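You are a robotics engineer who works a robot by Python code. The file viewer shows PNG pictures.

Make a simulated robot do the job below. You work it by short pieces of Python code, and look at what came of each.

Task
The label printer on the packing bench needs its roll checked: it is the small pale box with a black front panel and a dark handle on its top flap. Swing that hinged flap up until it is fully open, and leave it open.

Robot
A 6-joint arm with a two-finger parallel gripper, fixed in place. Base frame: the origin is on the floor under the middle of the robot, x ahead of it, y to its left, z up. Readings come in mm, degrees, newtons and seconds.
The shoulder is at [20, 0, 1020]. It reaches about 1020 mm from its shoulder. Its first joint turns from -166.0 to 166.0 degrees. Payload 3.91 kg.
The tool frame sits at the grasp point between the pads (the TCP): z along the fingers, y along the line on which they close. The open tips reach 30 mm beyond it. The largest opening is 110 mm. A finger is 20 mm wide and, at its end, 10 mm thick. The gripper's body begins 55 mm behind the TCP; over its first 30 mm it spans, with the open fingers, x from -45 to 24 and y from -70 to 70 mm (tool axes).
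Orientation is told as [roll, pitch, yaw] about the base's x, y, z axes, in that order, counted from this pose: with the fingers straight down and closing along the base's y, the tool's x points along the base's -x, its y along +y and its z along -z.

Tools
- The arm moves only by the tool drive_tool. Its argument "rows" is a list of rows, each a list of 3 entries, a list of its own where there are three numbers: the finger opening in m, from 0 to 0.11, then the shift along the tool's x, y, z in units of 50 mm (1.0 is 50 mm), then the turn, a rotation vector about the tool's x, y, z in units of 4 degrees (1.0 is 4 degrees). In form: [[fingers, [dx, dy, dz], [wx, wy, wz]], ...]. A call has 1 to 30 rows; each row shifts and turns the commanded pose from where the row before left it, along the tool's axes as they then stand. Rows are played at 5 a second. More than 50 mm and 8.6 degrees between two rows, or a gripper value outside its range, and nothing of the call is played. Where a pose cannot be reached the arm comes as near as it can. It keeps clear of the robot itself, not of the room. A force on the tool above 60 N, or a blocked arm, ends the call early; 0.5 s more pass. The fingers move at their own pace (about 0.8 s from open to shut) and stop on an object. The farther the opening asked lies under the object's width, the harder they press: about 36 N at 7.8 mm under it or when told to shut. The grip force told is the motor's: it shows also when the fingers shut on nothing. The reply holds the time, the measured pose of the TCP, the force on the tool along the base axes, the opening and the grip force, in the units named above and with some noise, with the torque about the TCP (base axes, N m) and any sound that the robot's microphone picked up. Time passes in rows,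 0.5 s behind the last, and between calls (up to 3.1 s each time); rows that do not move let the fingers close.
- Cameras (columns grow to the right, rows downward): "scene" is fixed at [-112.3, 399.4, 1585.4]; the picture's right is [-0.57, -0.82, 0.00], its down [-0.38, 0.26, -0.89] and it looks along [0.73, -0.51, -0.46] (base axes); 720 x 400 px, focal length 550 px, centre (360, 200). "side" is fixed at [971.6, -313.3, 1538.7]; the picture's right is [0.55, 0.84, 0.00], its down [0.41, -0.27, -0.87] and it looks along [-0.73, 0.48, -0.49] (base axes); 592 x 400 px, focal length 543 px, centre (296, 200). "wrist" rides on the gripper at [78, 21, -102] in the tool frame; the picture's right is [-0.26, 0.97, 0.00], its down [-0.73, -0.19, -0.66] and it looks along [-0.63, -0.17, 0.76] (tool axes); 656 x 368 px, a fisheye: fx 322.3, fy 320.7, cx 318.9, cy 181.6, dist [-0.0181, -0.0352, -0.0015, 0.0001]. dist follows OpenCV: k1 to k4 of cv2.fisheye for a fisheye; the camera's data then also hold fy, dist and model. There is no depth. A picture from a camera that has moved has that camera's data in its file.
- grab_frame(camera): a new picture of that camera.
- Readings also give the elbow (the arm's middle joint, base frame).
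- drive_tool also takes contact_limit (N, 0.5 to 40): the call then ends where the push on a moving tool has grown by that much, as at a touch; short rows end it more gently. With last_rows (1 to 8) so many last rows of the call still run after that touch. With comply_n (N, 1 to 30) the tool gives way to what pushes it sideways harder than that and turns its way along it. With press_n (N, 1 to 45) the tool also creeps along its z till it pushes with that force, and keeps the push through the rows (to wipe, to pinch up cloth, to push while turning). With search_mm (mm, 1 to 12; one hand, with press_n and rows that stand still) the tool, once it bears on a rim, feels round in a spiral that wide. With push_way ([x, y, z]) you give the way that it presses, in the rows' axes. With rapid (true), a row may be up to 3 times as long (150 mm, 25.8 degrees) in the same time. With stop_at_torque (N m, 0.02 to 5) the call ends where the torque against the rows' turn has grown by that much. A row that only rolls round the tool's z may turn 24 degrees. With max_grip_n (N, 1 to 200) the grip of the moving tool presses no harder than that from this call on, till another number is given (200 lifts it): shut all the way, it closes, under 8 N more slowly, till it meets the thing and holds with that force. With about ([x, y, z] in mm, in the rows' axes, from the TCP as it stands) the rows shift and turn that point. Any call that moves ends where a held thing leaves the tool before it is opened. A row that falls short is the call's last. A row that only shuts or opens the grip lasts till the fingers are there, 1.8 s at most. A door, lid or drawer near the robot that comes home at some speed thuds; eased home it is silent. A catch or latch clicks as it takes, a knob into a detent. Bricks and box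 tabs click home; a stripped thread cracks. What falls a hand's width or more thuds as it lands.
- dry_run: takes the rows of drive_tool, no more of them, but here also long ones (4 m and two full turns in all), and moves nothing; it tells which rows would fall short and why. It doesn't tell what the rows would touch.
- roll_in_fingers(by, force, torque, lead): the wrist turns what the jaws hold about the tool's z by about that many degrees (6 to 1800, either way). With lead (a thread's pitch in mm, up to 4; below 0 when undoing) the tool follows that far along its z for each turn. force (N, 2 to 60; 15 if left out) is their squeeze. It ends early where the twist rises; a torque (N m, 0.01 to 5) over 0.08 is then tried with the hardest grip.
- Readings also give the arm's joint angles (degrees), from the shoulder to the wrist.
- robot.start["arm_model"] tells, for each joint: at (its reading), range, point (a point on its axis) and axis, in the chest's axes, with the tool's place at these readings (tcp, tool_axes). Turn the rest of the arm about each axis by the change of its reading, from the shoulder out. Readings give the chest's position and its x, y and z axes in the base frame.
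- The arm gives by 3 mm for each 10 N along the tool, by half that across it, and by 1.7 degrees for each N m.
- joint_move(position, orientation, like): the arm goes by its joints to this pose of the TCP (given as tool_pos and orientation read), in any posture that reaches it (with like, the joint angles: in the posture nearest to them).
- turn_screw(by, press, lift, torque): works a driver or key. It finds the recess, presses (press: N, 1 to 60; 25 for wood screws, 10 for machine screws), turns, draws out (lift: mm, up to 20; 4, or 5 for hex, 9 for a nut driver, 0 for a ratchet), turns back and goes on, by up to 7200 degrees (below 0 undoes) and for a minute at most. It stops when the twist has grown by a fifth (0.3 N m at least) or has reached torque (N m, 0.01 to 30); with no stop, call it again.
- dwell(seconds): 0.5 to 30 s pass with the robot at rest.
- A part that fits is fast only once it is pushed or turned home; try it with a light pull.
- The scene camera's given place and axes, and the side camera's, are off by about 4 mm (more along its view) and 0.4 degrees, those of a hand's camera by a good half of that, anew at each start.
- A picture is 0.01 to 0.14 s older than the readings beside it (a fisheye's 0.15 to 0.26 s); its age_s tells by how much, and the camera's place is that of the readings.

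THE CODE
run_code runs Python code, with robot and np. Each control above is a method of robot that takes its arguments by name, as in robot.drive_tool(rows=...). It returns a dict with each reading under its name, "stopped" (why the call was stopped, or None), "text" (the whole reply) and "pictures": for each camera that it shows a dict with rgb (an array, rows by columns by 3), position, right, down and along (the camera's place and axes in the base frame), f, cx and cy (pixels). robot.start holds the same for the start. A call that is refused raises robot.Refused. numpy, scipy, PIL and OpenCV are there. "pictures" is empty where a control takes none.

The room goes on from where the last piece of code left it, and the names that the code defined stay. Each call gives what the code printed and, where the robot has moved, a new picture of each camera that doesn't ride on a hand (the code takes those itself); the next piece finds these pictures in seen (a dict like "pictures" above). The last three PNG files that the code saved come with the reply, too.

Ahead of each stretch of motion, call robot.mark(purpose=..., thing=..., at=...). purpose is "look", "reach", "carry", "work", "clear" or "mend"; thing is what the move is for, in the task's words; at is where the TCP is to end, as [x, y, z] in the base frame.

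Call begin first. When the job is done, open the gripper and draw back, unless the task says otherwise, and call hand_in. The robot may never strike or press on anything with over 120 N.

Request:
begin()

```text
The code runs in /workdir/runs/start0.
time_s: 0.0
tool_pos: [338.8, -143.4, 1319.5]
orientation: [0.0, 0.0, 0.0]
wrist_force: [0.9, 0.9, 1.8]
moment: [0.01, 0.02, -0.02]
finger_gap: 110.0
gripper_force: 0.1
joint angles: [24.1, -1.6, 0.0, 75.0, 0.0, 106.6, -24.1]
elbow: [-21.5, 15.8, 1440.8]
chest position: [-0.1, -0.4, 1020.0]
chest axes: [[1.0, 0.0, 0.0], [0.0, 1.0, 0.0], [0.0, 0.0, 1.0]]
at 0 s; pictures: scene, side
```

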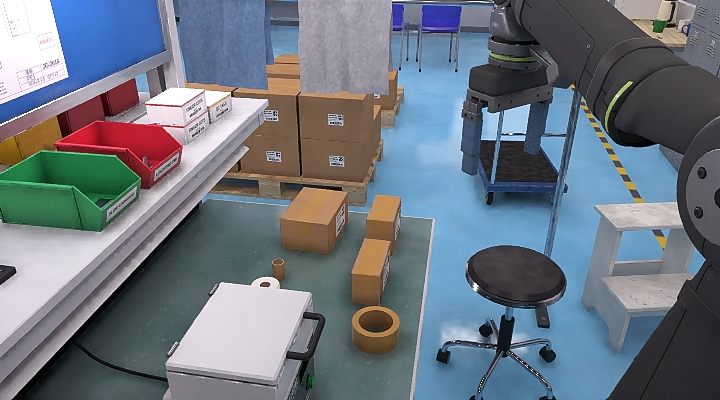

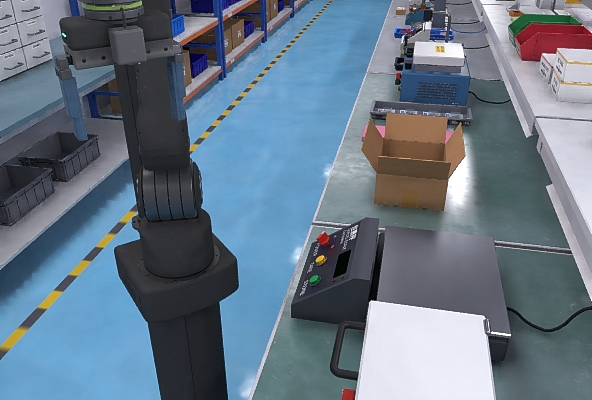

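```python
from PIL import Image
import cv2
print(robot.start.keys())
print(robot.start['arm_model'])
P=robot.start['pictures']
for k,v in P.items():
    print(k,{a:b for a,b in v.items() if a!='rgb'})
w=robot.grab_frame(camera='wrist')
W=w['pictures']['wrist']
print({a:b for a,b in W.items() if a!='rgb'})
def crop(p,box,s,name):
    im=Image.fromarray(p['rgb']).crop(box)
    im=im.resize((im.width*s,im.height*s),Image.BICUBIC); im.save(name)
crop(P['scene'],(140,260,360,400),5,'a.png')
crop(P['side'],(310,270,530,400),5,'b.png')
crop(W,(0,0,656,368),2,'c.png')
```

```text
dict_keys(['stopped', 'text', 'time_s', 'tool_pos', 'orientation', 'wrist_force', 'moment', 'finger_gap', 'gripper_force', 'joint angles', 'elbow', 'chest position', 'chest axes', 'pictures', 'arm_model'])
{'at': [24.1, -1.61, 0.0, 74.97, 0.01, 106.64, -24.09], 'range': [[-164.0, 164.0], [-84.0, 118.0], [0.0, 0.0], [2.0, 152.0], [-164.0, 164.0], [-115.0, 115.0], [-172.0, 172.0]], 'point': [[20.0, 0.0, -170.0], [20.0, 0.0, 0.0], [16.8, 1.4, 126.0], [-18.2, 17.1, 419.0], [101.6, -36.5, 426.9], [339.5, -142.9, 504.8], [339.5, -142.9, 434.8]], 'axis': [[0.0, 0.0, -1.0], [0.4084, 0.9128, 0.0], [0.0, 0.0, 0.0], [0.4084, 0.9128, 0.0], [0.8746, -0.3913, 0.2864], [0.4083, 0.9128, 0.0001], [0.0001, 0.0001, -1.0]], 'slides': [False, False, False, False, False, False, False], 'tcp': [339.5, -142.9, 299.8], 'tool_axes': [[-1.0, 0.0002, -0.0001], [0.0002, 1.0, 0.0001], [0.0001, 0.0001, -1.0]]}
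scene {'position': array([-112.3,  399.4, 1585.4]), 'right': array([-0.5695, -0.822 ,  0.    ]), 'down': array([-0.377 ,  0.2612, -0.8886]), 'along': array([ 0.7304, -0.5061, -0.4586]), 'f': 549.5, 'cx': 360.0, 'cy': 200.0, 'age_s': 0.034}
wrist {'position': array([ 261.3, -121.9, 1422.4]), 'right': array([2.583e-01, 9.661e-01, 7.000e-04]), 'down': array([ 0.7294, -0.1956,  0.6556]), 'along': array([ 0.6334, -0.1687, -0.7551]), 'f': 322.3, 'cx': 318.9, 'cy': 181.6, 'fy': 320.7, 'dist': array([-0.0181, -0.0352, -0.0015,  0.0001]), 'model': 'fisheye', 'age_s': 0.22}
side {'position': array([ 971.6, -313.3, 1538.7]), 'right': array([0.546 , 0.8378, 0.    ]), 'down': array([ 0.41  , -0.2672, -0.8721]), 'along': array([-0.7306,  0.4762, -0.4894]), 'f': 543.0, 'cx': 296.0, 'cy': 200.0, 'age_s': 0.055}
{'position': array([ 261.3, -121.9, 1422.4]), 'right': array([2.583e-01, 9.661e-01, 7.000e-04]), 'down': array([ 0.7294, -0.1956,  0.6556]), 'along': array([ 0.6334, -0.1687, -0.7551]), 'f': 322.3, 'cx': 318.9, 'cy': 181.6, 'fy': 320.7, 'dist': array([-0.0181, -0.0352, -0.0015,  0.0001]), 'model': 'fisheye', 'age_s': 0.22}
at 0 s; pictures: a.png, b.png, c.png
```

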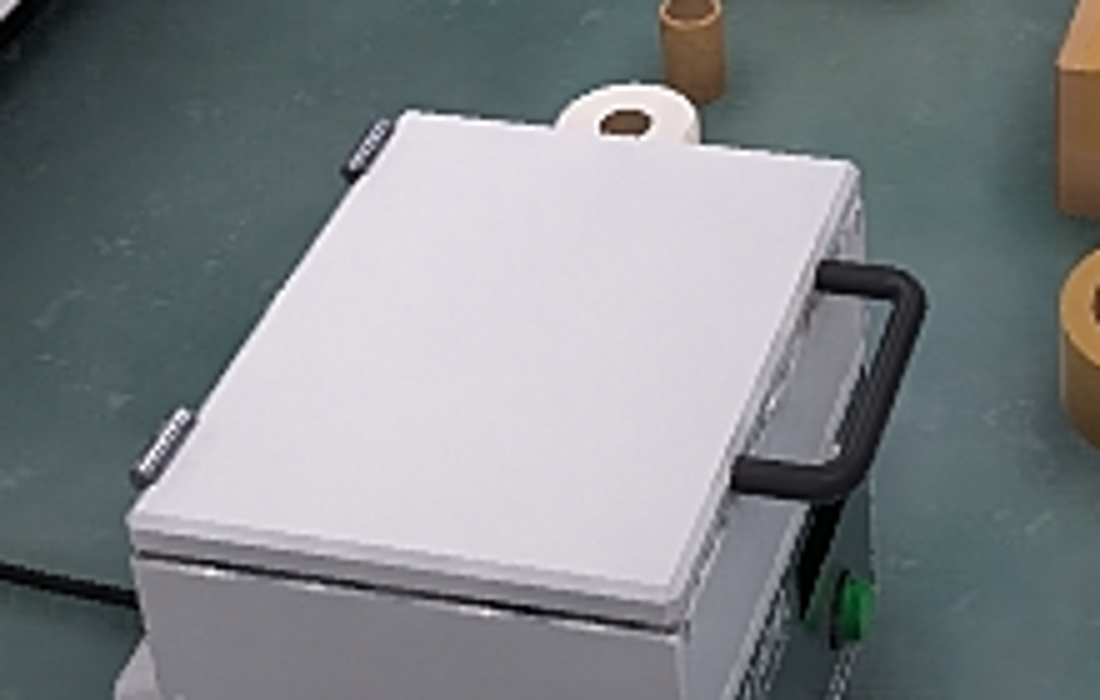

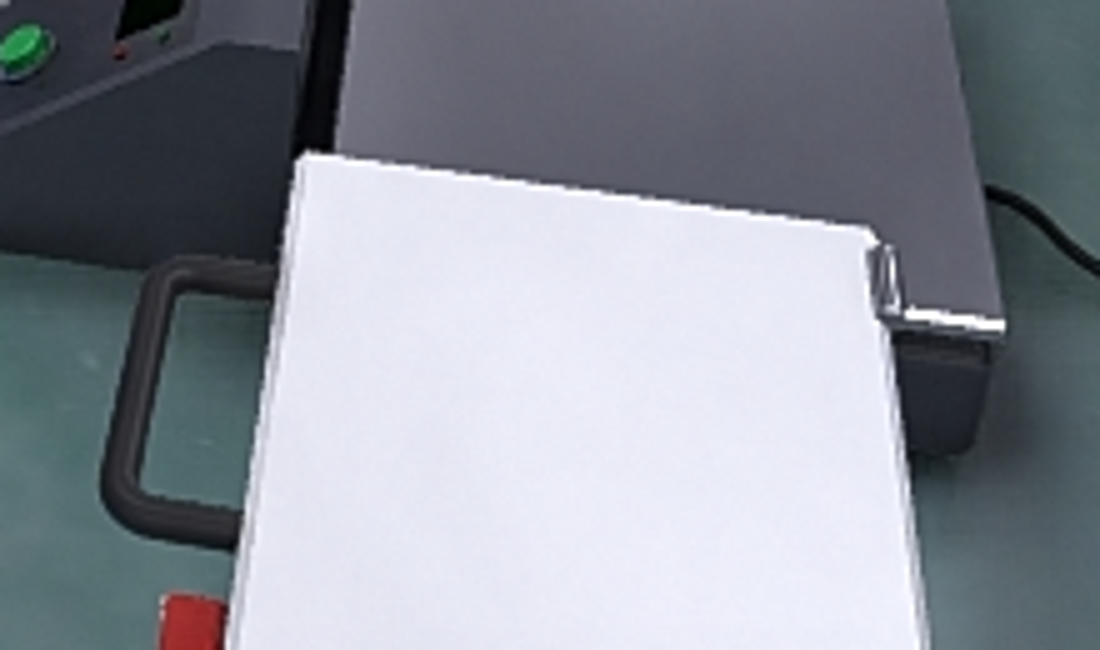

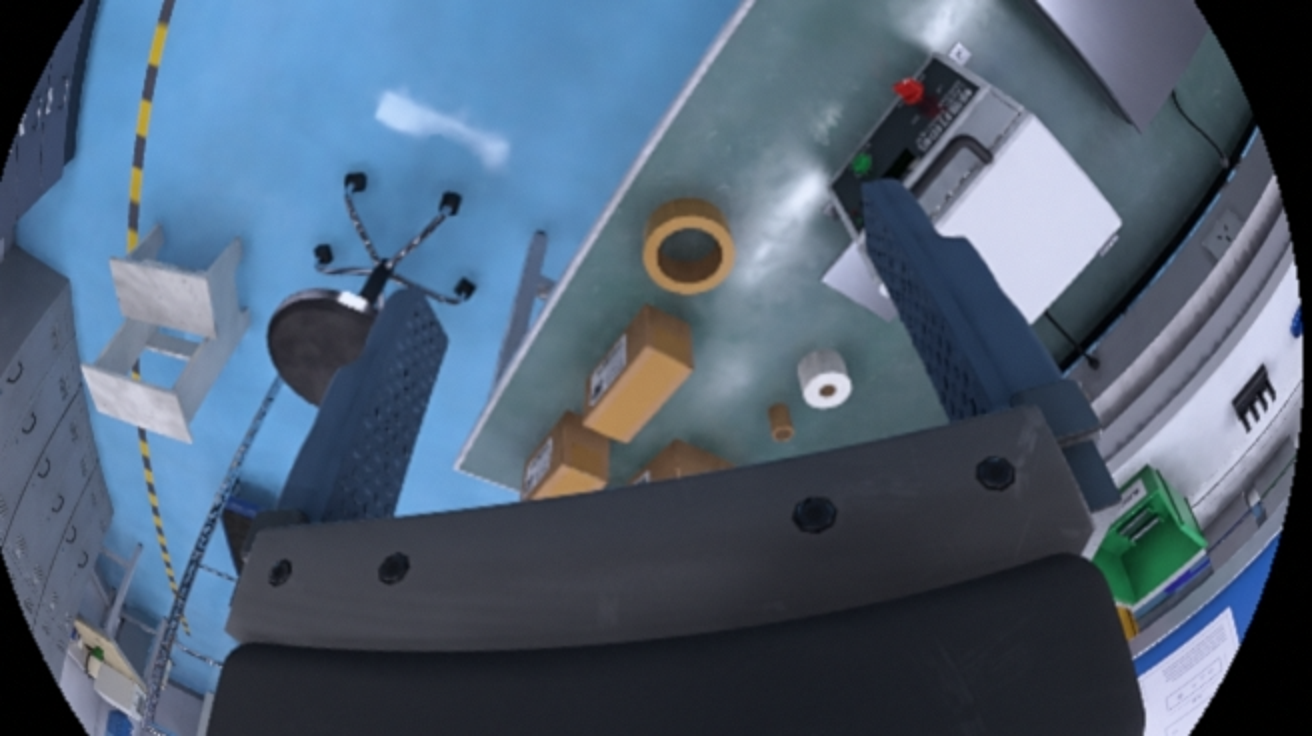

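```python
np.set_printoptions(precision=1,suppress=True)
def ray(p,u,v):
    if p.get('model')=='fisheye':
        K=np.array([[p['f'],0,p['cx']],[0,p['fy'],p['cy']],[0,0,1]])
        xy=cv2.fisheye.undistortPoints(np.array([[[u,v]]],float),K,np.array(p['dist'],float)).ravel()
    else: xy=[(u-p['cx'])/p['f'],(v-p['cy'])/p['f']]
    d=np.array(p['along'])+xy[0]*np.array(p['right'])+xy[1]*np.array(p['down'])
    return np.array(p['position'],float),d/np.linalg.norm(d)
def proj(p,X):
    d=np.array(X,float)-p['position']; c=np.array([d@p['right'],d@p['down'],d@p['along']])
    if p.get('model')=='fisheye':
        r=np.hypot(c[0],c[1]); th=np.arctan2(r,c[2]); k=p['dist']
        td=th*(1+k[0]*th**2+k[1]*th**4+k[2]*th**6+k[3]*th**8)
        return np.array([p['cx']+p['f']*td*c[0]/r,p['cy']+p['fy']*td*c[1]/r])
    return np.array([p['cx']+p['f']*c[0]/c[2],p['cy']+p['f']*c[1]/c[2]])
def tri(obs):
    A=np.zeros((3,3));b=np.zeros(3);R=[ray(*o) for o in obs]
    for o,d in R:
        M=np.eye(3)-np.outer(d,d);A+=M;b+=M@o
    X=np.linalg.solve(A,b)
    return X,[round(float(np.linalg.norm(np.cross(X-o,d))),1) for o,d in R]
def onz(p,u,v,z):
    o,d=ray(p,u,v); return o+d*(z-o[2])/d[2]
S=P['scene'];D=P['side']
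s=lambda x,y:(S,140+x/5,260+y/5)
d=lambda x,y:(D,310+x/5,270+y/5)
wv=lambda x,y:(W,x/2,y/2)
pts={'FN':[s(675,588),d(305,153),wv(1030,113)],'BN':[s(133,512),d(872,228),wv(1121,220)],
'hingeN':[s(163,447),d(885,280),wv(1110,243)],
'legN':[s(735,472),d(275,282),wv(988,158)],'corN':[s(838,478),d(168,278),wv(965,141)],'corF':[s(908,288),d(125,508)],'legF':[s(820,273),d(240,530)]}
for k,o in pts.items():
    print(k,tri(o),tri(o[:2]))
crop(W,(380,0,600,180),5,'c.png')
```

```text
FN (array([462.7, 158.9, 969.3]), [2.7, 3.1, 2.1]) (array([464.5, 158.2, 969.9]), [2.5, 2.5])
BN (array([586.5, 283.3, 969.6]), [3.1, 3.2, 3.1]) (array([588.9, 281.8, 970.2]), [2.3, 2.3])
hingeN (array([607. , 266.4, 973.2]), [2.4, 1.9, 2.4]) (array([608.5, 264.9, 972.8]), [1.5, 1.5])
legN (array([501.4, 117.2, 964.6]), [1.3, 1.4, 0.7]) (array([502.1, 116.9, 964.8]), [1.3, 1.3])
corN (array([481.4,  92.3, 964.7]), [2.4, 1.5, 2.2]) (array([482. ,  91. , 963.9]), [1.5, 1.5])
corF (array([548.9,  24.6, 964.2]), [1.6, 1.6]) (array([548.9,  24.6, 964.2]), [1.6, 1.6])
legF (array([572.9,  46. , 964.8]), [1.6, 1.6]) (array([572.9,  46. , 964.8]), [1.6, 1.6])
at 0 s; pictures: c.png
```

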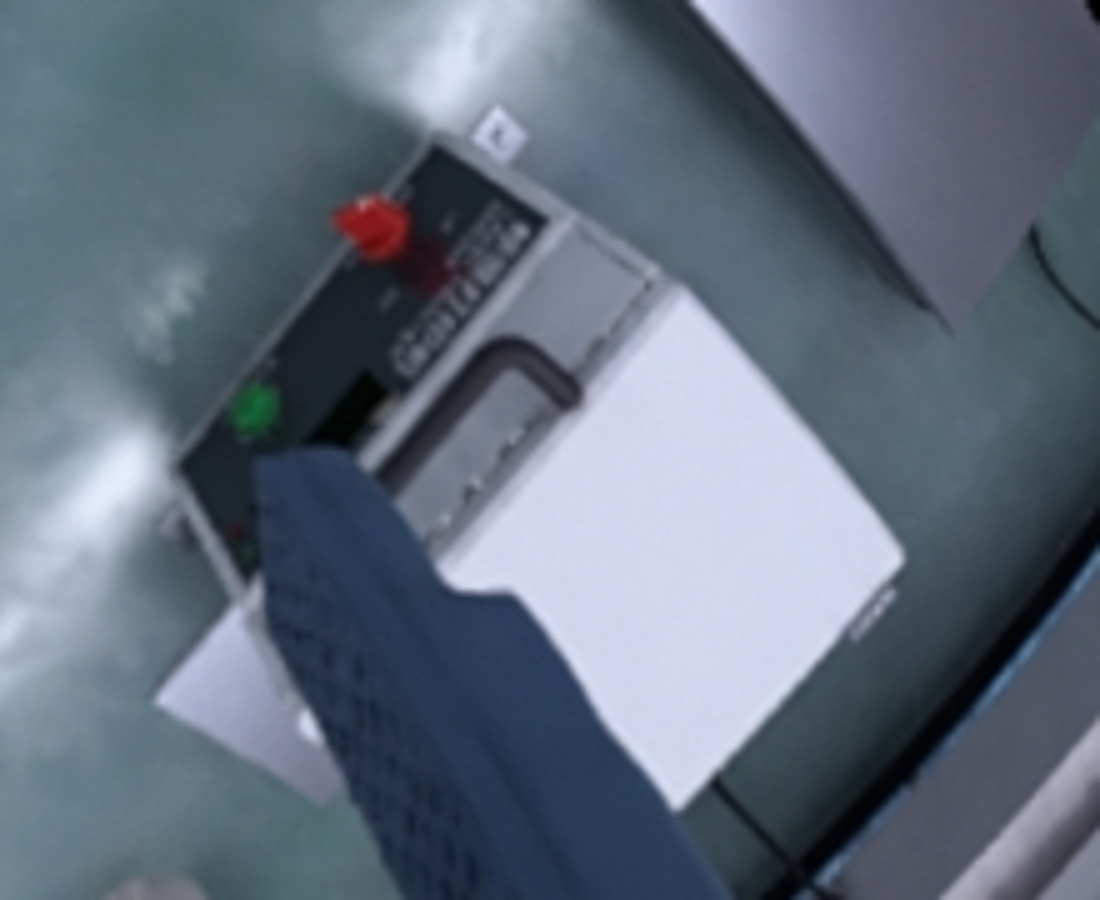

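```python
for n,pt,z in [('BF',s(403,111),970),('FF',s(853,162),970),('FN',s(675,588),970),('BN',s(133,512),970),('hF',s(367,148),973),('hN',s(163,447),973),('corN',s(838,478),964),('corF',s(908,288),964)]:
    print(n,onz(*pt,z))
for n,pt,z in [('FN',d(305,153),970),('BN',d(872,228),970),('Fedge',d(237,640),970),('Bedge',d(918,640),970),('hN',d(885,280),973),('corN',d(163,285),964),('corF',d(120,490),964)]:
    print(n,onz(*pt,z))
w5=lambda x,y:(W,380+x/5,y/5)
print('green',tri([s(858,607),w5(252,408)]))
print('BF',tri([s(403,111),w5(676,808)]))
print('tape',tri([(S,375.5,320),wv(689,252)]))
print('roll',tri([s(625,122),wv(827,390)]))
print('bench corner',tri([(S,434,219),wv(457,467)]))
print('red',tri([d(190,610),w5(365,222)]))
crop(S,(0,60,360,400),3,'a.png')
crop(D,(300,0,592,400),3,'b.png')
```

```text
BF [739.2 130.5 970. ]
FF [614.6   6.4 970. ]
FN [462.5 156.4 970. ]
BN [586.9 280.3 970. ]
hF [720.7 151.6 973. ]
hN [606.7 264.1 973. ]
corN [480.9  89.9 964. ]
corF [548.1  23.2 964. ]
FN [465.6 160.6 970. ]
BN [589.2 284.8 970. ]
Fedge [605.8  20.2 970. ]
Bedge [702.3 168.2 970. ]
hN [609.  266.4 973. ]
corN [484.4  89.2 964. ]
corF [543.5  29.  964. ]
green (array([564. ,  41.3, 810.4]), [0.1, 0.1])
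BF (array([ 657.8,  152.3, 1018.3]), [8.8, 8.8])
tape (array([ 633.2, -160.5,  812.1]), [2.8, 2.8])
roll (array([892.1, -23.5, 808. ]), [1.8, 1.8])
bench corner (array([ 946.5, -606.8,  775. ]), [1.5, 1.5])
red (array([486.7, 103.2, 813. ]), [3.3, 3.3])
at 0 s; pictures: a.png, b.png
```

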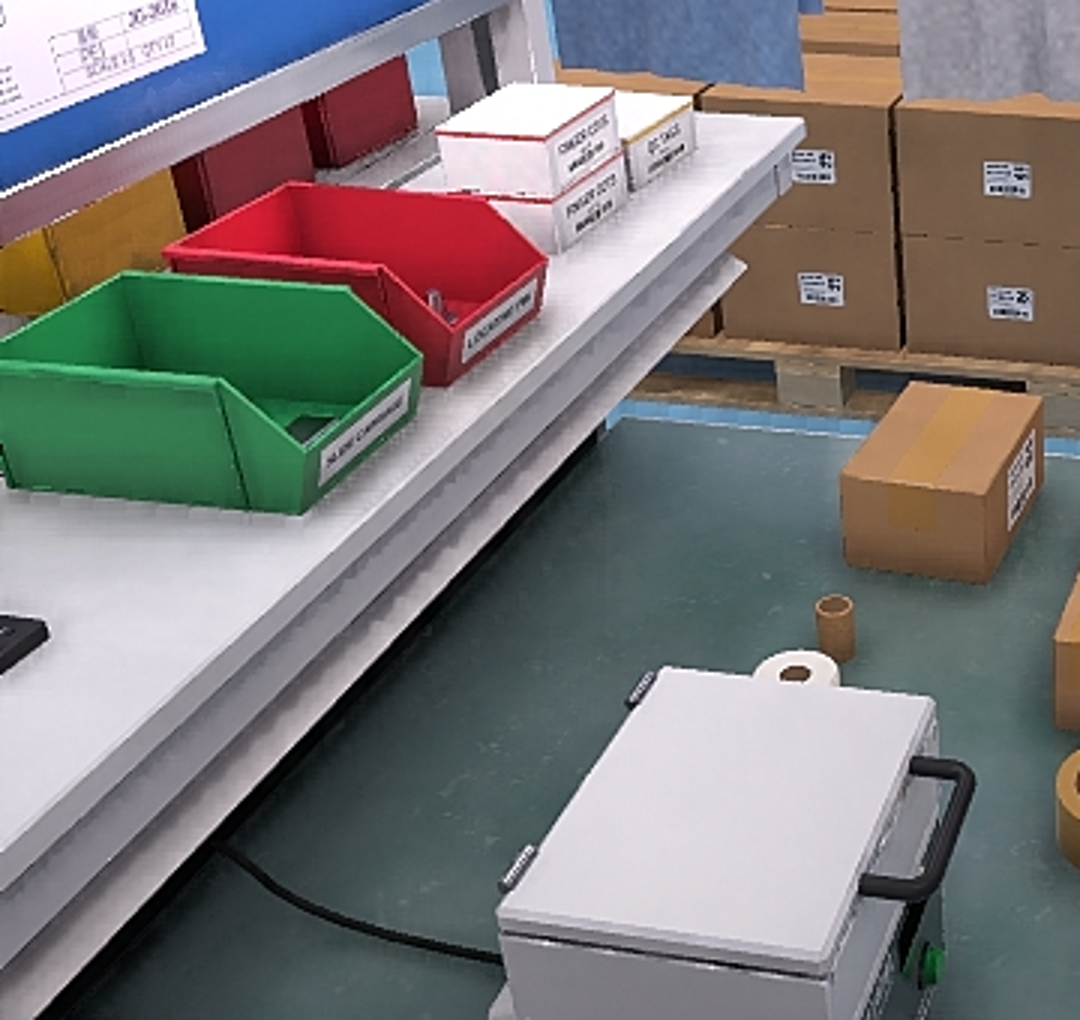

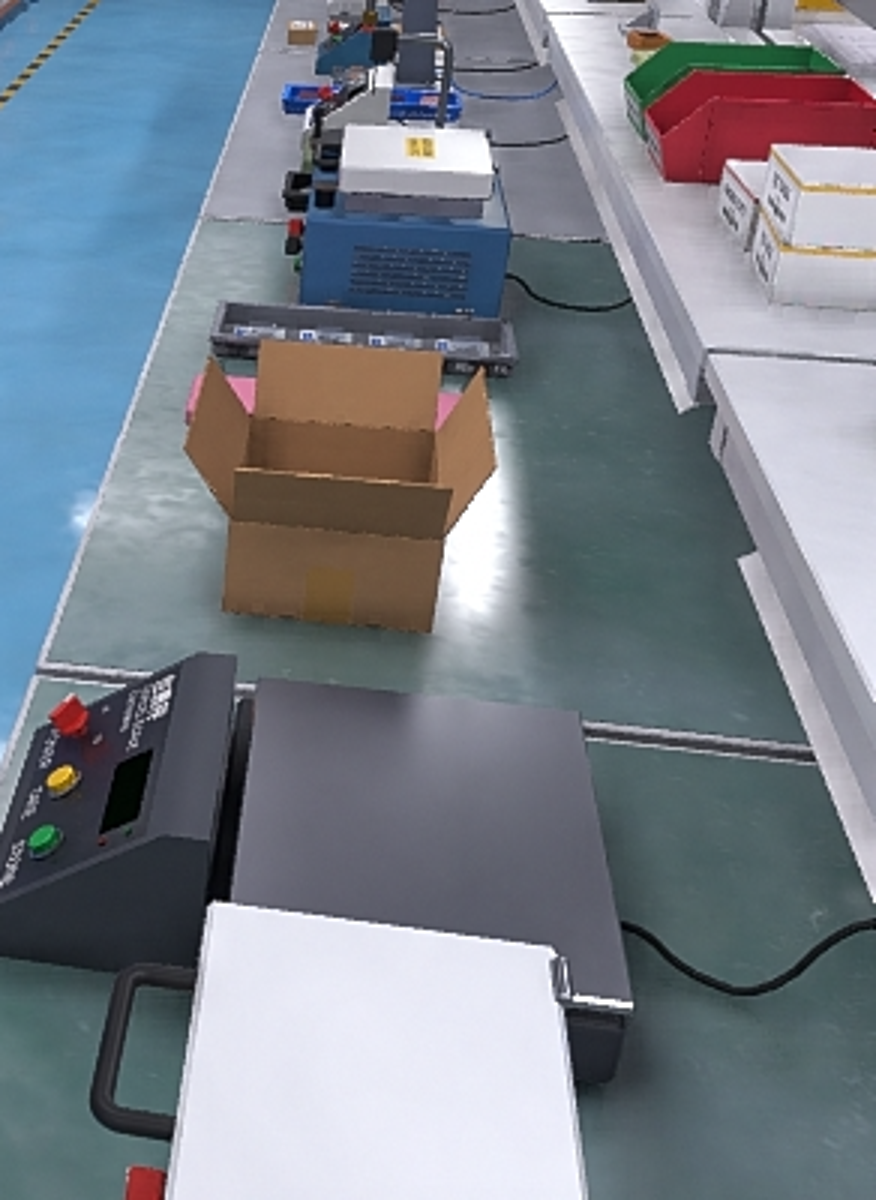

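```python
from scipy.spatial.transform import Rotation as Rot
def plane(p,a,b):
    o,d1=ray(p,*a);_,d2=ray(p,*b);n=np.cross(d1,d2);n/=np.linalg.norm(n);return n,n@o
n1,c1=plane(S,(803/3,60+120/3),(0,60+853/3))
n2,c2=plane(D,(300+708/3,355/3),(300+876/3,690/3))
dr=np.cross(n1,n2);dr/=np.linalg.norm(dr);print('dir',dr*100)
bv=np.array([1,1,0])/2**.5; av=np.array([1,-1,0])/2**.5; zv=np.array([0,0,1.])
H=np.array([664.7,209,971.]); G=np.array([514.5,57.5,964.])
for da in(-150,0,150):
    X=np.linalg.solve(np.array([n1,n2,av]),[c1,c2,av@H+da]);print('shelf',X,(X-H)@bv)
R0=np.diag([-1.,1,-1])
def Rof(o): return Rot.from_euler('xyz',o,degrees=True).as_matrix()@R0
def oof(R): return Rot.from_matrix(R@R0.T).as_euler('xyz',degrees=True)
def Rt(t):
    t=np.radians(t); z=bv*np.cos(t)-zv*np.sin(t); x=-av; return np.c_[x,np.cross(z,x),z]
def rows_of(p,R,poses):
    out=[]
    for g,q,Q in poses:
        out.append([float(g),[float(v) for v in R.T@(q-p)/50],[float(v) for v in np.degrees(Rot.from_matrix(R.T@Q).as_rotvec())/4]]);p,R=q,Q
    return out
def arc(th,G=G,H=H): return H+Rot.from_rotvec(-av*np.radians(th)).apply(G-H)
print(arc(45),arc(90),arc(110))
p0=np.array(robot.start['tool_pos']);Q0=Rof(robot.start['orientation'])
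for t0 in (0,10,20,30):
    poses=[(0.05,G-80*Rt(t0)[:,2],Rt(t0)),(0.05,G-10*Rt(t0)[:,2],Rt(t0))]+[(0.05,arc(th)-10*Rt(t0+th)[:,2],Rt(t0+th)) for th in range(10,121,10)]
    print(t0,robot.dry_run(rows=rows_of(p0,Q0,poses))['text'])
```

```text
dir [ 71.  -70.4   0.1]
shelf [ 665.6  422.  1084.7] 151.24584401509753
shelf [ 772.1  316.4 1084.8] 151.8584141321309
shelf [ 878.6  210.7 1085. ] 152.470984249165
[ 555.2   98.2 1116.9] [ 660.4  203.4 1184.3] [ 712.3  255.3 1173.9]
0 would fall short: row 12, 13, 14 (row 12: joint 5 at its end (1 is at the shoulder); short by 18.0 mm and 4.0 degrees; no clear posture reaches the last pose from here)
10 would fall short: row 11, 12, 13, 14 (row 11: joint 5 at its end (1 is at the shoulder); short by 5.0 mm and 1.0 degrees; no clear posture reaches the last pose from here)
20 would fall short: row 11, 12, 13, 14 (row 11: joint 5 at its end (1 is at the shoulder); short by 30.0 mm and 8.0 degrees; no clear posture reaches the last pose from here)
30 would fall short: row 10, 11, 12, 13, 14 (row 10: joint 5 at its end (1 is at the shoulder); short by 16.0 mm and 4.0 degrees; no clear posture reaches the last pose from here)
at 0 s; pictures: scene, side
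```

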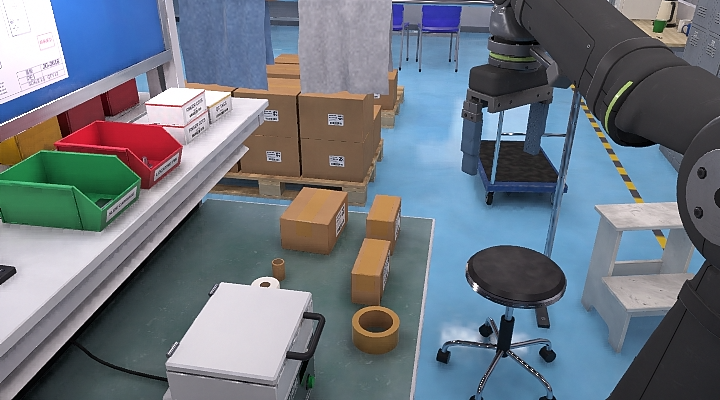

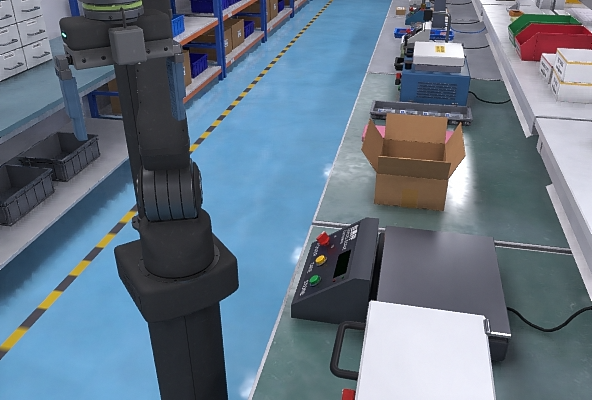

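```python
from scipy.spatial.transform import Slerp
from scipy.optimize import least_squares
AM=robot.start['arm_model']
def fk(q):
    T=np.eye(4)
    for i in range(7):
        ax=np.array(AM['axis'][i]);pt=np.array(AM['point'][i])
        if not ax.any(): continue
        R=Rot.from_rotvec(ax/np.linalg.norm(ax)*np.radians(q[i]-AM['at'][i])).as_matrix()
        M=np.eye(4);M[:3,:3]=R;M[:3,3]=pt-R@pt;T=T@M
    return T[:3,:3]@np.array(AM['tcp'])+T[:3,3]+[0,0,1020],T[:3,:3]@np.array(AM['tool_axes']).T
def ik(p,R,q0):
    def f(x):
        a,B=fk(np.insert(x,2,0));return np.r_[a-p,200*Rot.from_matrix(B.T@R).as_rotvec()]
    return np.insert(least_squares(f,np.delete(q0,2)).x,2,0)
t0=10
Rg=Rt(t0);zg=Rg[:,2]
pre=G-75*zg
def ease(u): return u*u*(3-2*u)
N=20
sl=Slerp([0,1],Rot.from_matrix([Q0,Rg]))
c1=p0+np.array([50,50,-120]);c2=pre-70*zg+[0,0,30]
app=[]
for i in range(1,N+1):
    u=ease(i/N)
    q=(1-u)**3*p0+3*u*(1-u)**2*c1+3*u*u*(1-u)*c2+u**3*pre
    app.append((0.05,q,sl(u).as_matrix()))
rows=rows_of(p0,Q0,app)
print(max(np.linalg.norm(r[1]) for r in rows)*50,max(np.linalg.norm(r[2]) for r in rows)*4)
print(robot.dry_run(rows=rows)['text'])
q=np.array(robot.start['joint angles'])
tilt=lambda th:t0+th*0.66
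sw=[(0,arc(th)-12*Rt(tilt(th))[:,2],Rt(tilt(th))) for th in range(0,131,10)]
for g,p,R in app+sw:
    q=ik(p,R,q);print(p,q)
```

```text
33.05574030841211 6.7199134182943405
every row is in reach
[ 339.9 -142.3 1316.9] [ 24.3  -1.7   0.   75.5   0.6 106.2 -23.9]
[ 342.9 -139.2 1309.3] [ 24.7  -1.7   0.   76.6   2.4 105.1 -23. ]
[ 347.6 -134.3 1297. ] [ 25.2  -1.6   0.   78.4   5.1 103.3 -21.7]
[ 353.6 -127.8 1280.3] [ 25.8  -1.6   0.   81.    8.7 100.7 -20.3]
[ 360.6 -120.  1259.6] [ 26.6  -1.6   0.   84.3  12.9  97.3 -19.1]
[ 368.2 -111.  1235.3] [ 27.5  -1.3   0.   88.3  17.7  93.2 -18.4]
[ 376.1 -101.2 1208.1] [ 28.4  -0.9   0.   92.7  23.   88.5 -18.4]
[ 384.4  -90.7 1179. ] [ 29.2  -0.1   0.   97.5  28.9  83.5 -19.3]
[ 392.7  -79.7 1148.9] [ 29.9   1.3   0.  102.3  35.5  78.4 -21.5]
[ 401.   -68.6 1119.1] [ 30.4   3.3   0.  107.   42.8  73.6 -25. ]
[ 409.3  -57.5 1090.5] [ 30.6   6.    0.  111.2  50.9  69.5 -29.8]
[ 417.6  -46.6 1064.2] [ 30.6   9.4   0.  115.   59.7  66.5 -35.7]
[ 425.7  -36.2 1041.1] [ 30.2  13.2   0.  118.1  68.7  64.8 -42.3]
[ 433.6  -26.5 1021.7] [ 29.5  17.3   0.  120.4  77.5  64.6 -48.9]
[ 441.   -17.7 1006.1] [ 28.6  21.4   0.  122.1  85.5  65.6 -54.8]
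[447.8 -10.  994.4] [ 27.5  25.    0.  123.2  92.3  67.3 -59.5]
[453.6  -3.6 986.2] [ 26.5  28.    0.  123.8  97.7  69.3 -63. ]
[458.2   1.2 980.9] [ 25.5  30.3   0.  124.2 101.6  71.1 -65.3]
[461.2   4.2 978. ] [ 24.9  31.7   0.  124.4 104.   72.4 -66.6]
[462.3   5.3 977. ] [ 24.7  32.2   0.  124.4 104.9  72.8 -67. ]
[506.1  49.1 966.1] [ 15.2  35.6   0.  120.3 113.7  69.  -67.7]
[ 507.8   50.8 1004.6] [ 14.2  26.2   0.  119.4 106.5  59.1 -55.6]
[ 514.1   57.1 1042.1] [ 11.9  18.9   0.  116.2  95.7  50.7 -40.1]
[ 524.9   67.9 1077.6] [  8.7  14.2   0.  111.   81.1  45.1 -21.5]
[ 539.8   82.8 1109.9] [  4.8  12.3   0.  104.2  64.   43.2  -1.4]
[ 558.4  101.4 1138.1] [ 0.6 12.8  0.  96.1 47.5 45.1 17.5]
[ 580.1  123.1 1161.4] [-3.6 15.5  0.  87.  33.9 50.3 32.9]
[ 604.4  147.4 1179. ] [-7.5 19.8  0.  76.8 23.6 57.7 44.4]
[ 630.4  173.4 1190.6] [-11.1  25.7   0.   65.5  16.1  66.5  52.6]
[ 657.4  200.4 1195.6] [-14.3  33.1   0.   52.8  10.6  76.5  58.4]
[ 684.6  227.6 1194. ] [-17.   42.1   0.   37.7   6.5  87.8  62.5]
[ 711.2  254.2 1185.8] [-19.3  54.4   0.   16.8   3.3 102.1  65.2]
[ 736.4  279.4 1171.3] [-21.2  68.9   0.   -8.4   0.4 115.5  66.4]
[ 759.4  302.4 1150.9] [-22.8  71.    0.   -8.4  -2.6 113.8  66.6]
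at 0 s; pictures: scene, side
```

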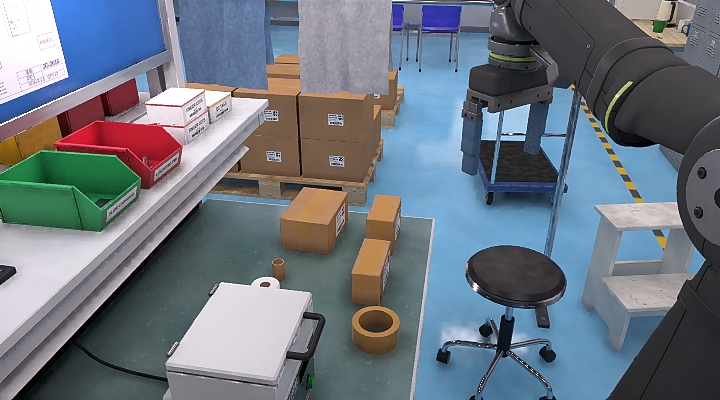

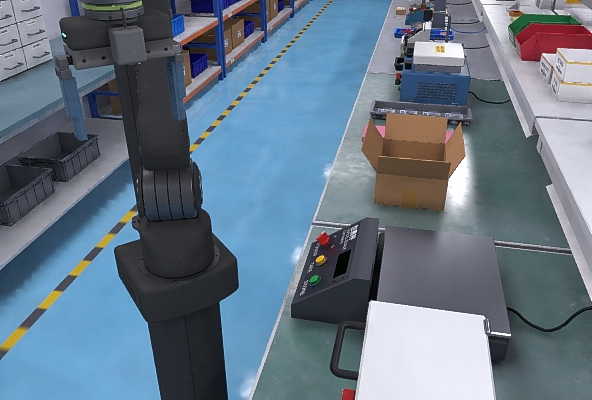

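```python
robot.mark(purpose='reach',thing="dark handle on the label printer's top flap",at=[float(v) for v in G-14*zg])
for i,r_ in enumerate(rows): r_[0]=float(max(0.05,0.11-0.006*(i+1)))
r=robot.drive_tool(rows=rows);print(r['text'])
W1=robot.grab_frame(camera='wrist')['pictures']['wrist']
def ov(p,pts,name,sc=2):
    im=cv2.resize(np.ascontiguousarray(p['rgb']),None,fx=sc,fy=sc,interpolation=cv2.INTER_CUBIC)
    for X in pts:
        u=proj(p,X)*sc;cv2.circle(im,(int(u[0]),int(u[1])),3,(255,0,0),-1)
    Image.fromarray(im).save(name)
model=[G,G+47*av,G-47*av,[464,158.5,970],[615.6,8.5,970],[588,282.5,970],[740,132.5,970],H+80*av,H-80*av,[502,117,964.5],[573,46,964.5]]
ov(W1,model,'c.png')
```

```text
time_s: 4.3
tool_pos: [465.1, 6.7, 977.8]
orientation: [80.1, 0.0, -44.8]
wrist_force: [0.1, 0.4, 0.4]
moment: [0.02, -0.01, 0.03]
finger_gap: 49.9
gripper_force: 0.0
joint angles: [24.5, 32.1, 0.0, 124.2, 104.9, 72.8, -66.7]
elbow: [199.8, -82.3, 1392.3]
joints allow a turn about the tool's z of: [240.0, -100.0]
chest position: [-0.1, -0.4, 1020.0]
chest axes: [[1.0, 0.0, 0.0], [0.0, 1.0, 0.0], [0.0, 0.0, 1.0]]
at 4 s; pictures: scene, side, c.png
```

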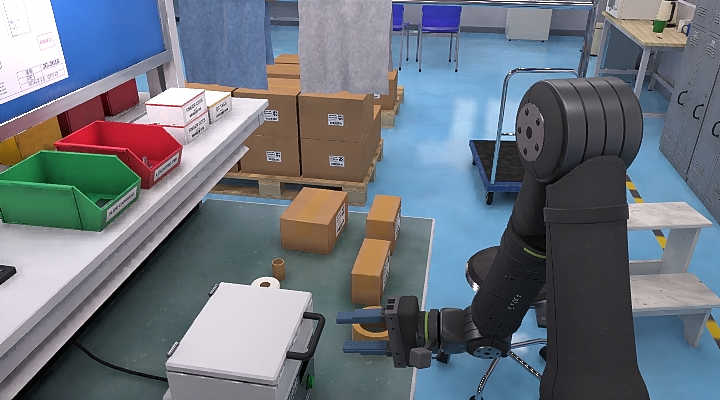

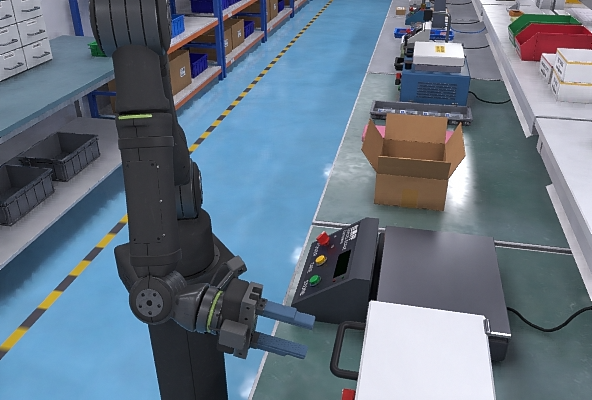

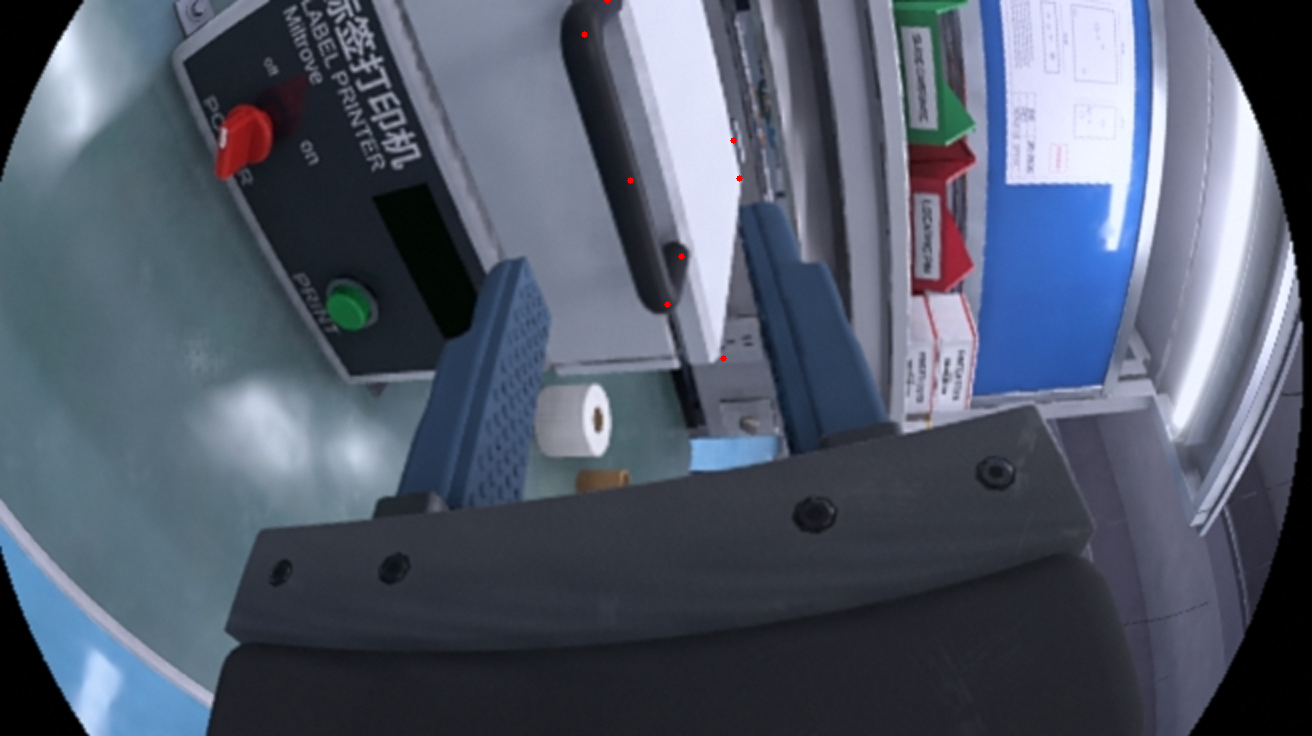

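```python
for i in range(3):
    g=robot.grab_frame(camera='wrist');W1=g['pictures']['wrist'];print(g.get('tool_pos'),g.get('orientation'),W1['position'],g.get('time_s'))
crop(W1,(250,0,400,200),5,'a.png')
def onb(p,u,v,b):
    o,d_=ray(p,u,v);return o+d_*(b-o@bv)/(d_@bv)
for u,v in [(585,60),(619,180),(653,290)]:
    print(onb(W1,u/2,v/2,G@bv))
print('legF',tri([s(820,273),d(240,530),(W1,676/2,256/2)]))
print('FF',tri([s(853,162),(W1,718/2,358/2)]))
p1=np.array(r['tool_pos']);R1=Rof(r['orientation'])
tips=[p1+R1@np.array([x,y,30]) for x in(-10,10) for y in(-25,35)]
for k,nm,box in (('scene','b.png',(260,290,400,380)),('side','c.png',(250,295,390,385))):
    ov(seen[k],tips+model,nm,8);Image.open(nm).crop([8*x for x in box]).save(nm)
```

```text
None None [ 341.    -7.7 1016.7] None
None None [ 341.    -7.7 1016.7] None
None None [ 341.    -7.7 1016.7] None
[486.6  85.4 962. ]
[513.9  58.1 960.7]
[543.2  28.8 960.6]
legF (array([572.7,  46.1, 963.6]), [1.7, 1.8, 1.3])
FF (array([614.3,   7.6, 969. ]), [1.6, 1.6])
at 4 s; pictures: a.png, b.png, c.png
```

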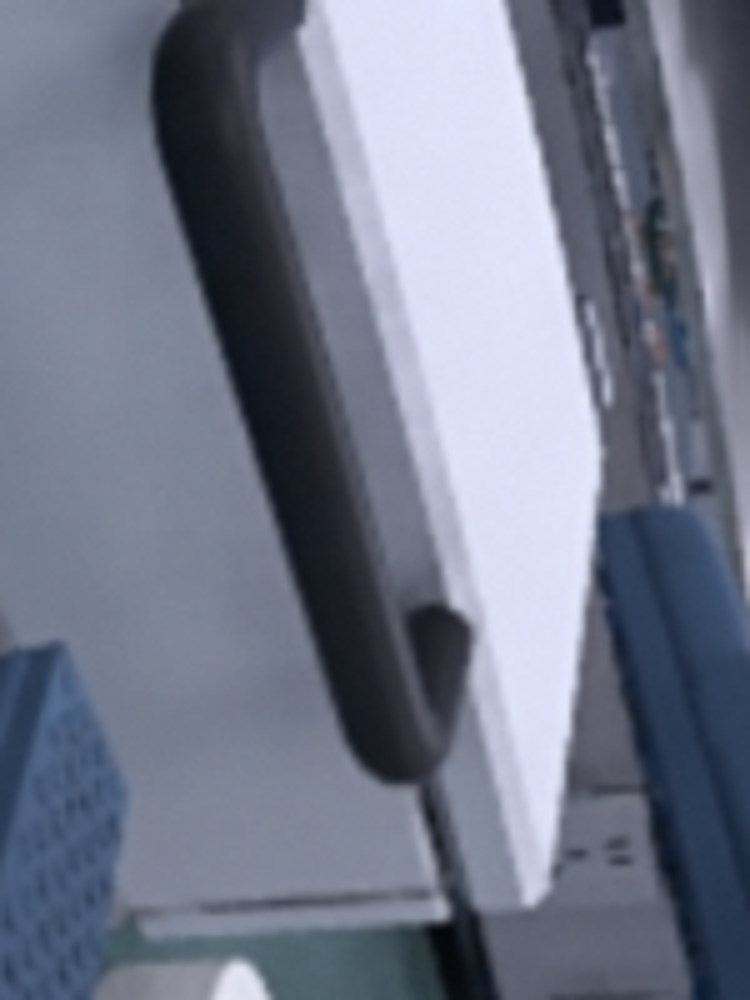

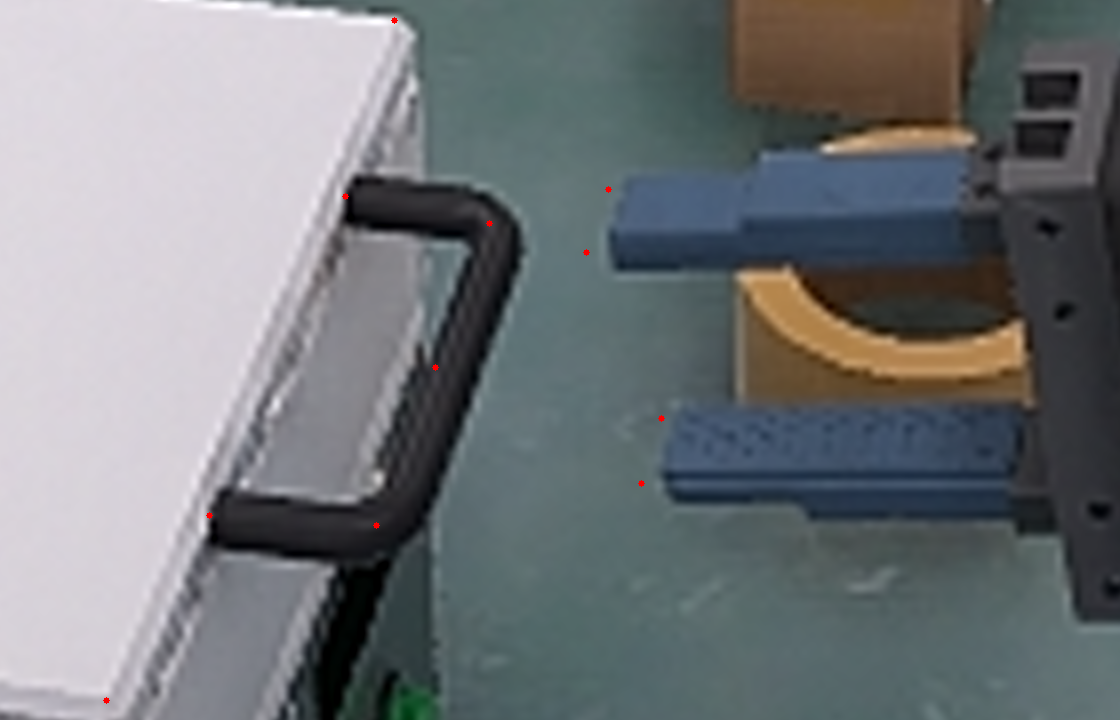

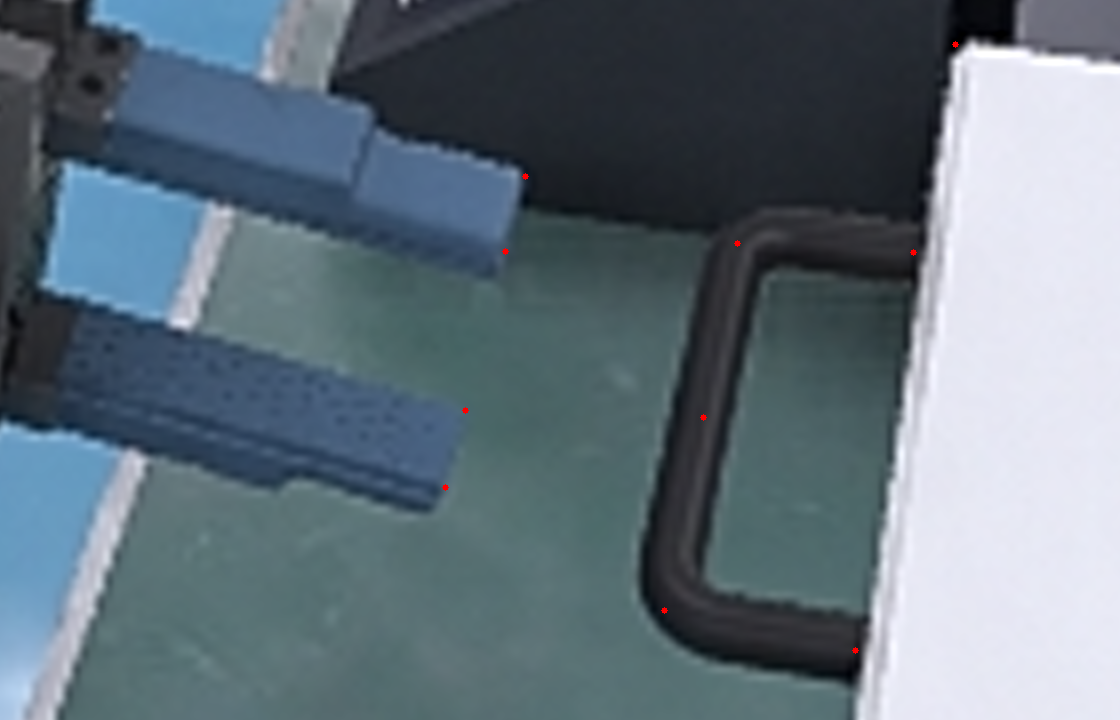

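```python
G=np.array([514.5,57.5,961.8]);H=np.array([664.7,209,969.5])
OFF=14
gp=G-OFF*zg
pc=np.array([464.5,6.5,977.6]);Rc=Rg
robot.mark(purpose='reach',thing="dark handle on the label printer's top flap",at=[float(v) for v in gp])
n=6
poses=[(0.05 if i<3 else 0.035,pc+(gp-pc)*ease(i/n),Rg) for i in range(1,n+1)]+[(0.0,gp,Rg)]
r=robot.drive_tool(rows=rows_of(pc,Rc,poses),max_grip_n=15);print(r['text'])
pc,Rc=gp,Rg
W2=robot.grab_frame(camera='wrist')['pictures']['wrist'];ov(W2,[G],'c.png')
def tilt(th): return float(np.interp(th,[0,80,95,105,130],[10,58,65,67,62]))
def pose(th):
    R=Rt(tilt(th));return arc(th,G,H)-OFF*R[:,2],R
q=np.array(r['joint angles'])
for th in range(0,131,10):
    q=ik(*pose(th),q);print(th,pose(th)[0],q)
print(robot.dry_run(rows=rows_of(pc,Rc,[(0,*pose(th)) for th in range(5,131,5)]))['text'])
```

```text
time_s: 7.3
tool_pos: [502.4, 47.3, 964.0]
orientation: [80.0, 0.1, -44.8]
wrist_force: [-0.6, 0.5, -0.4]
moment: [0.03, -0.02, 0.0]
finger_gap: 12.2
gripper_force: 14.7
joint angles: [15.6, 35.8, 0.0, 120.7, 113.3, 69.5, -68.0]
elbow: [233.9, -60.9, 1379.0]
joints allow a turn about the tool's z of: [240.0, -100.0]
chest position: [-0.1, -0.4, 1020.0]
chest axes: [[1.0, 0.0, 0.0], [0.0, 1.0, 0.0], [0.0, 0.0, 1.0]]
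0 [504.8  47.8 964.2] [ 15.5  35.8   0.  120.4 113.6  69.3 -68. ]
10 [ 506.3   49.3 1002.8] [ 14.5  26.7   0.  119.7 107.   60.  -56.5]
20 [ 512.6   55.6 1040.5] [ 12.4  19.4   0.  116.7  97.3  52.  -42.1]
30 [ 523.2   66.2 1076.1] [  9.3  14.5   0.  111.9  84.3  46.1 -25. ]
40 [ 538.1   81.1 1108.6] [  5.6  12.3   0.  105.6  68.8  43.4  -6.2]
50 [ 556.6   99.6 1137. ] [ 1.5 12.5  0.  98.  53.  44.1 12.2]
60 [ 578.3  121.3 1160.5] [-2.6 14.7  0.  89.3 39.2 47.8 27.9]
70 [ 602.5  145.5 1178.4] [-6.5 18.6  0.  79.8 28.4 53.8 40.2]
80 [ 628.5  171.5 1190.1] [-10.1  23.9   0.   69.3  20.2  61.2  49.3]
90 [ 655.4  198.4 1195.3] [-13.   29.9   0.   58.9  15.2  68.2  55.3]
100 [ 682.2  225.2 1193.7] [-15.4  36.3   0.   48.7  12.1  74.2  59.2]
110 [ 707.8  250.8 1185.4] [-17.   41.7   0.   41.3  11.4  75.8  61.2]
120 [ 731.7  274.7 1170.7] [-18.   46.    0.   36.7  11.9  74.2  62.1]
130 [ 753.5  296.5 1150.2] [-18.9  50.1   0.   32.9  12.5  71.8  62.7]
every row is in reach
at 7 s; pictures: scene, side, c.png
```

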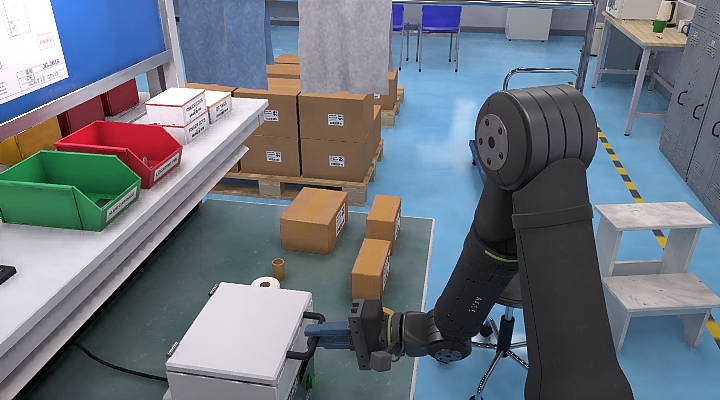

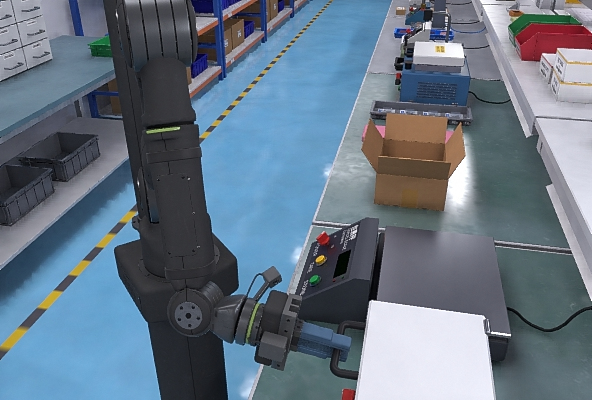

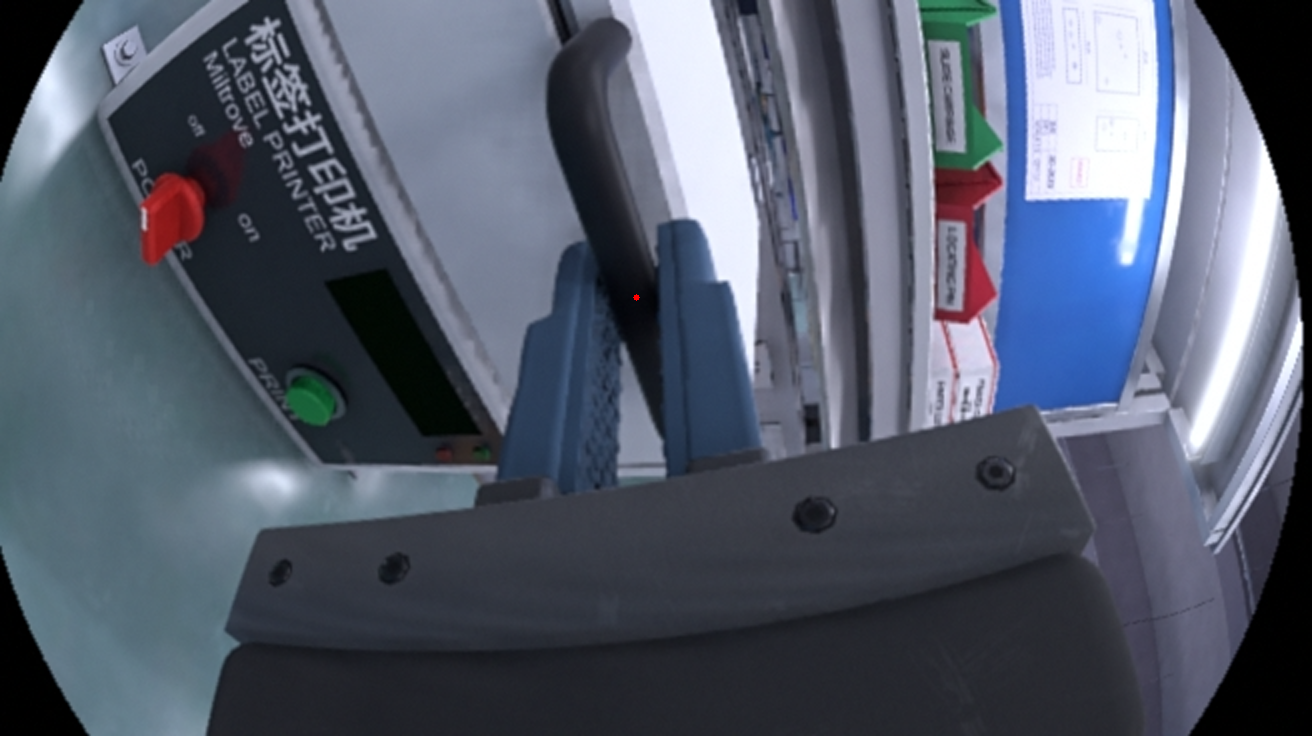

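```python
robot.mark(purpose='work',thing="label printer's top flap",at=[float(v) for v in pose(80)[0]])
v=np.array([0.7,1.5,2.5,3.5]+[4.3]*14+[3.8,3,2.2,1.5]);ths=np.cumsum(v)*80/v.sum()
poses=[(0.0,*pose(th)) for th in ths]
r=robot.drive_tool(rows=rows_of(pc,Rc,poses));print(r['text'])
pc,Rc=pose(80)
W3=robot.grab_frame(camera='wrist')['pictures']['wrist'];ov(W3,[arc(80,G,H)],'c.png')
```

```text
time_s: 12.0
tool_pos: [626.2, 170.3, 1191.4]
orientation: [32.1, 0.1, -45.3]
wrist_force: [-2.8, 3.1, 0.2]
moment: [0.01, 0.12, -0.01]
finger_gap: 12.3
gripper_force: 14.6
joint angles: [-10.1, 23.6, 0.0, 69.6, 20.3, 61.3, 49.5]
elbow: [157.6, 26.6, 1414.4]
joints allow a turn about the tool's z of: [120.0, -220.0]
chest position: [-0.2, -0.3, 1020.0]
chest axes: [[1.0, 0.0, 0.0001], [0.0, 1.0, -0.0001], [-0.0001, 0.0001, 1.0]]
at 12 s; pictures: scene, side, c.png
```

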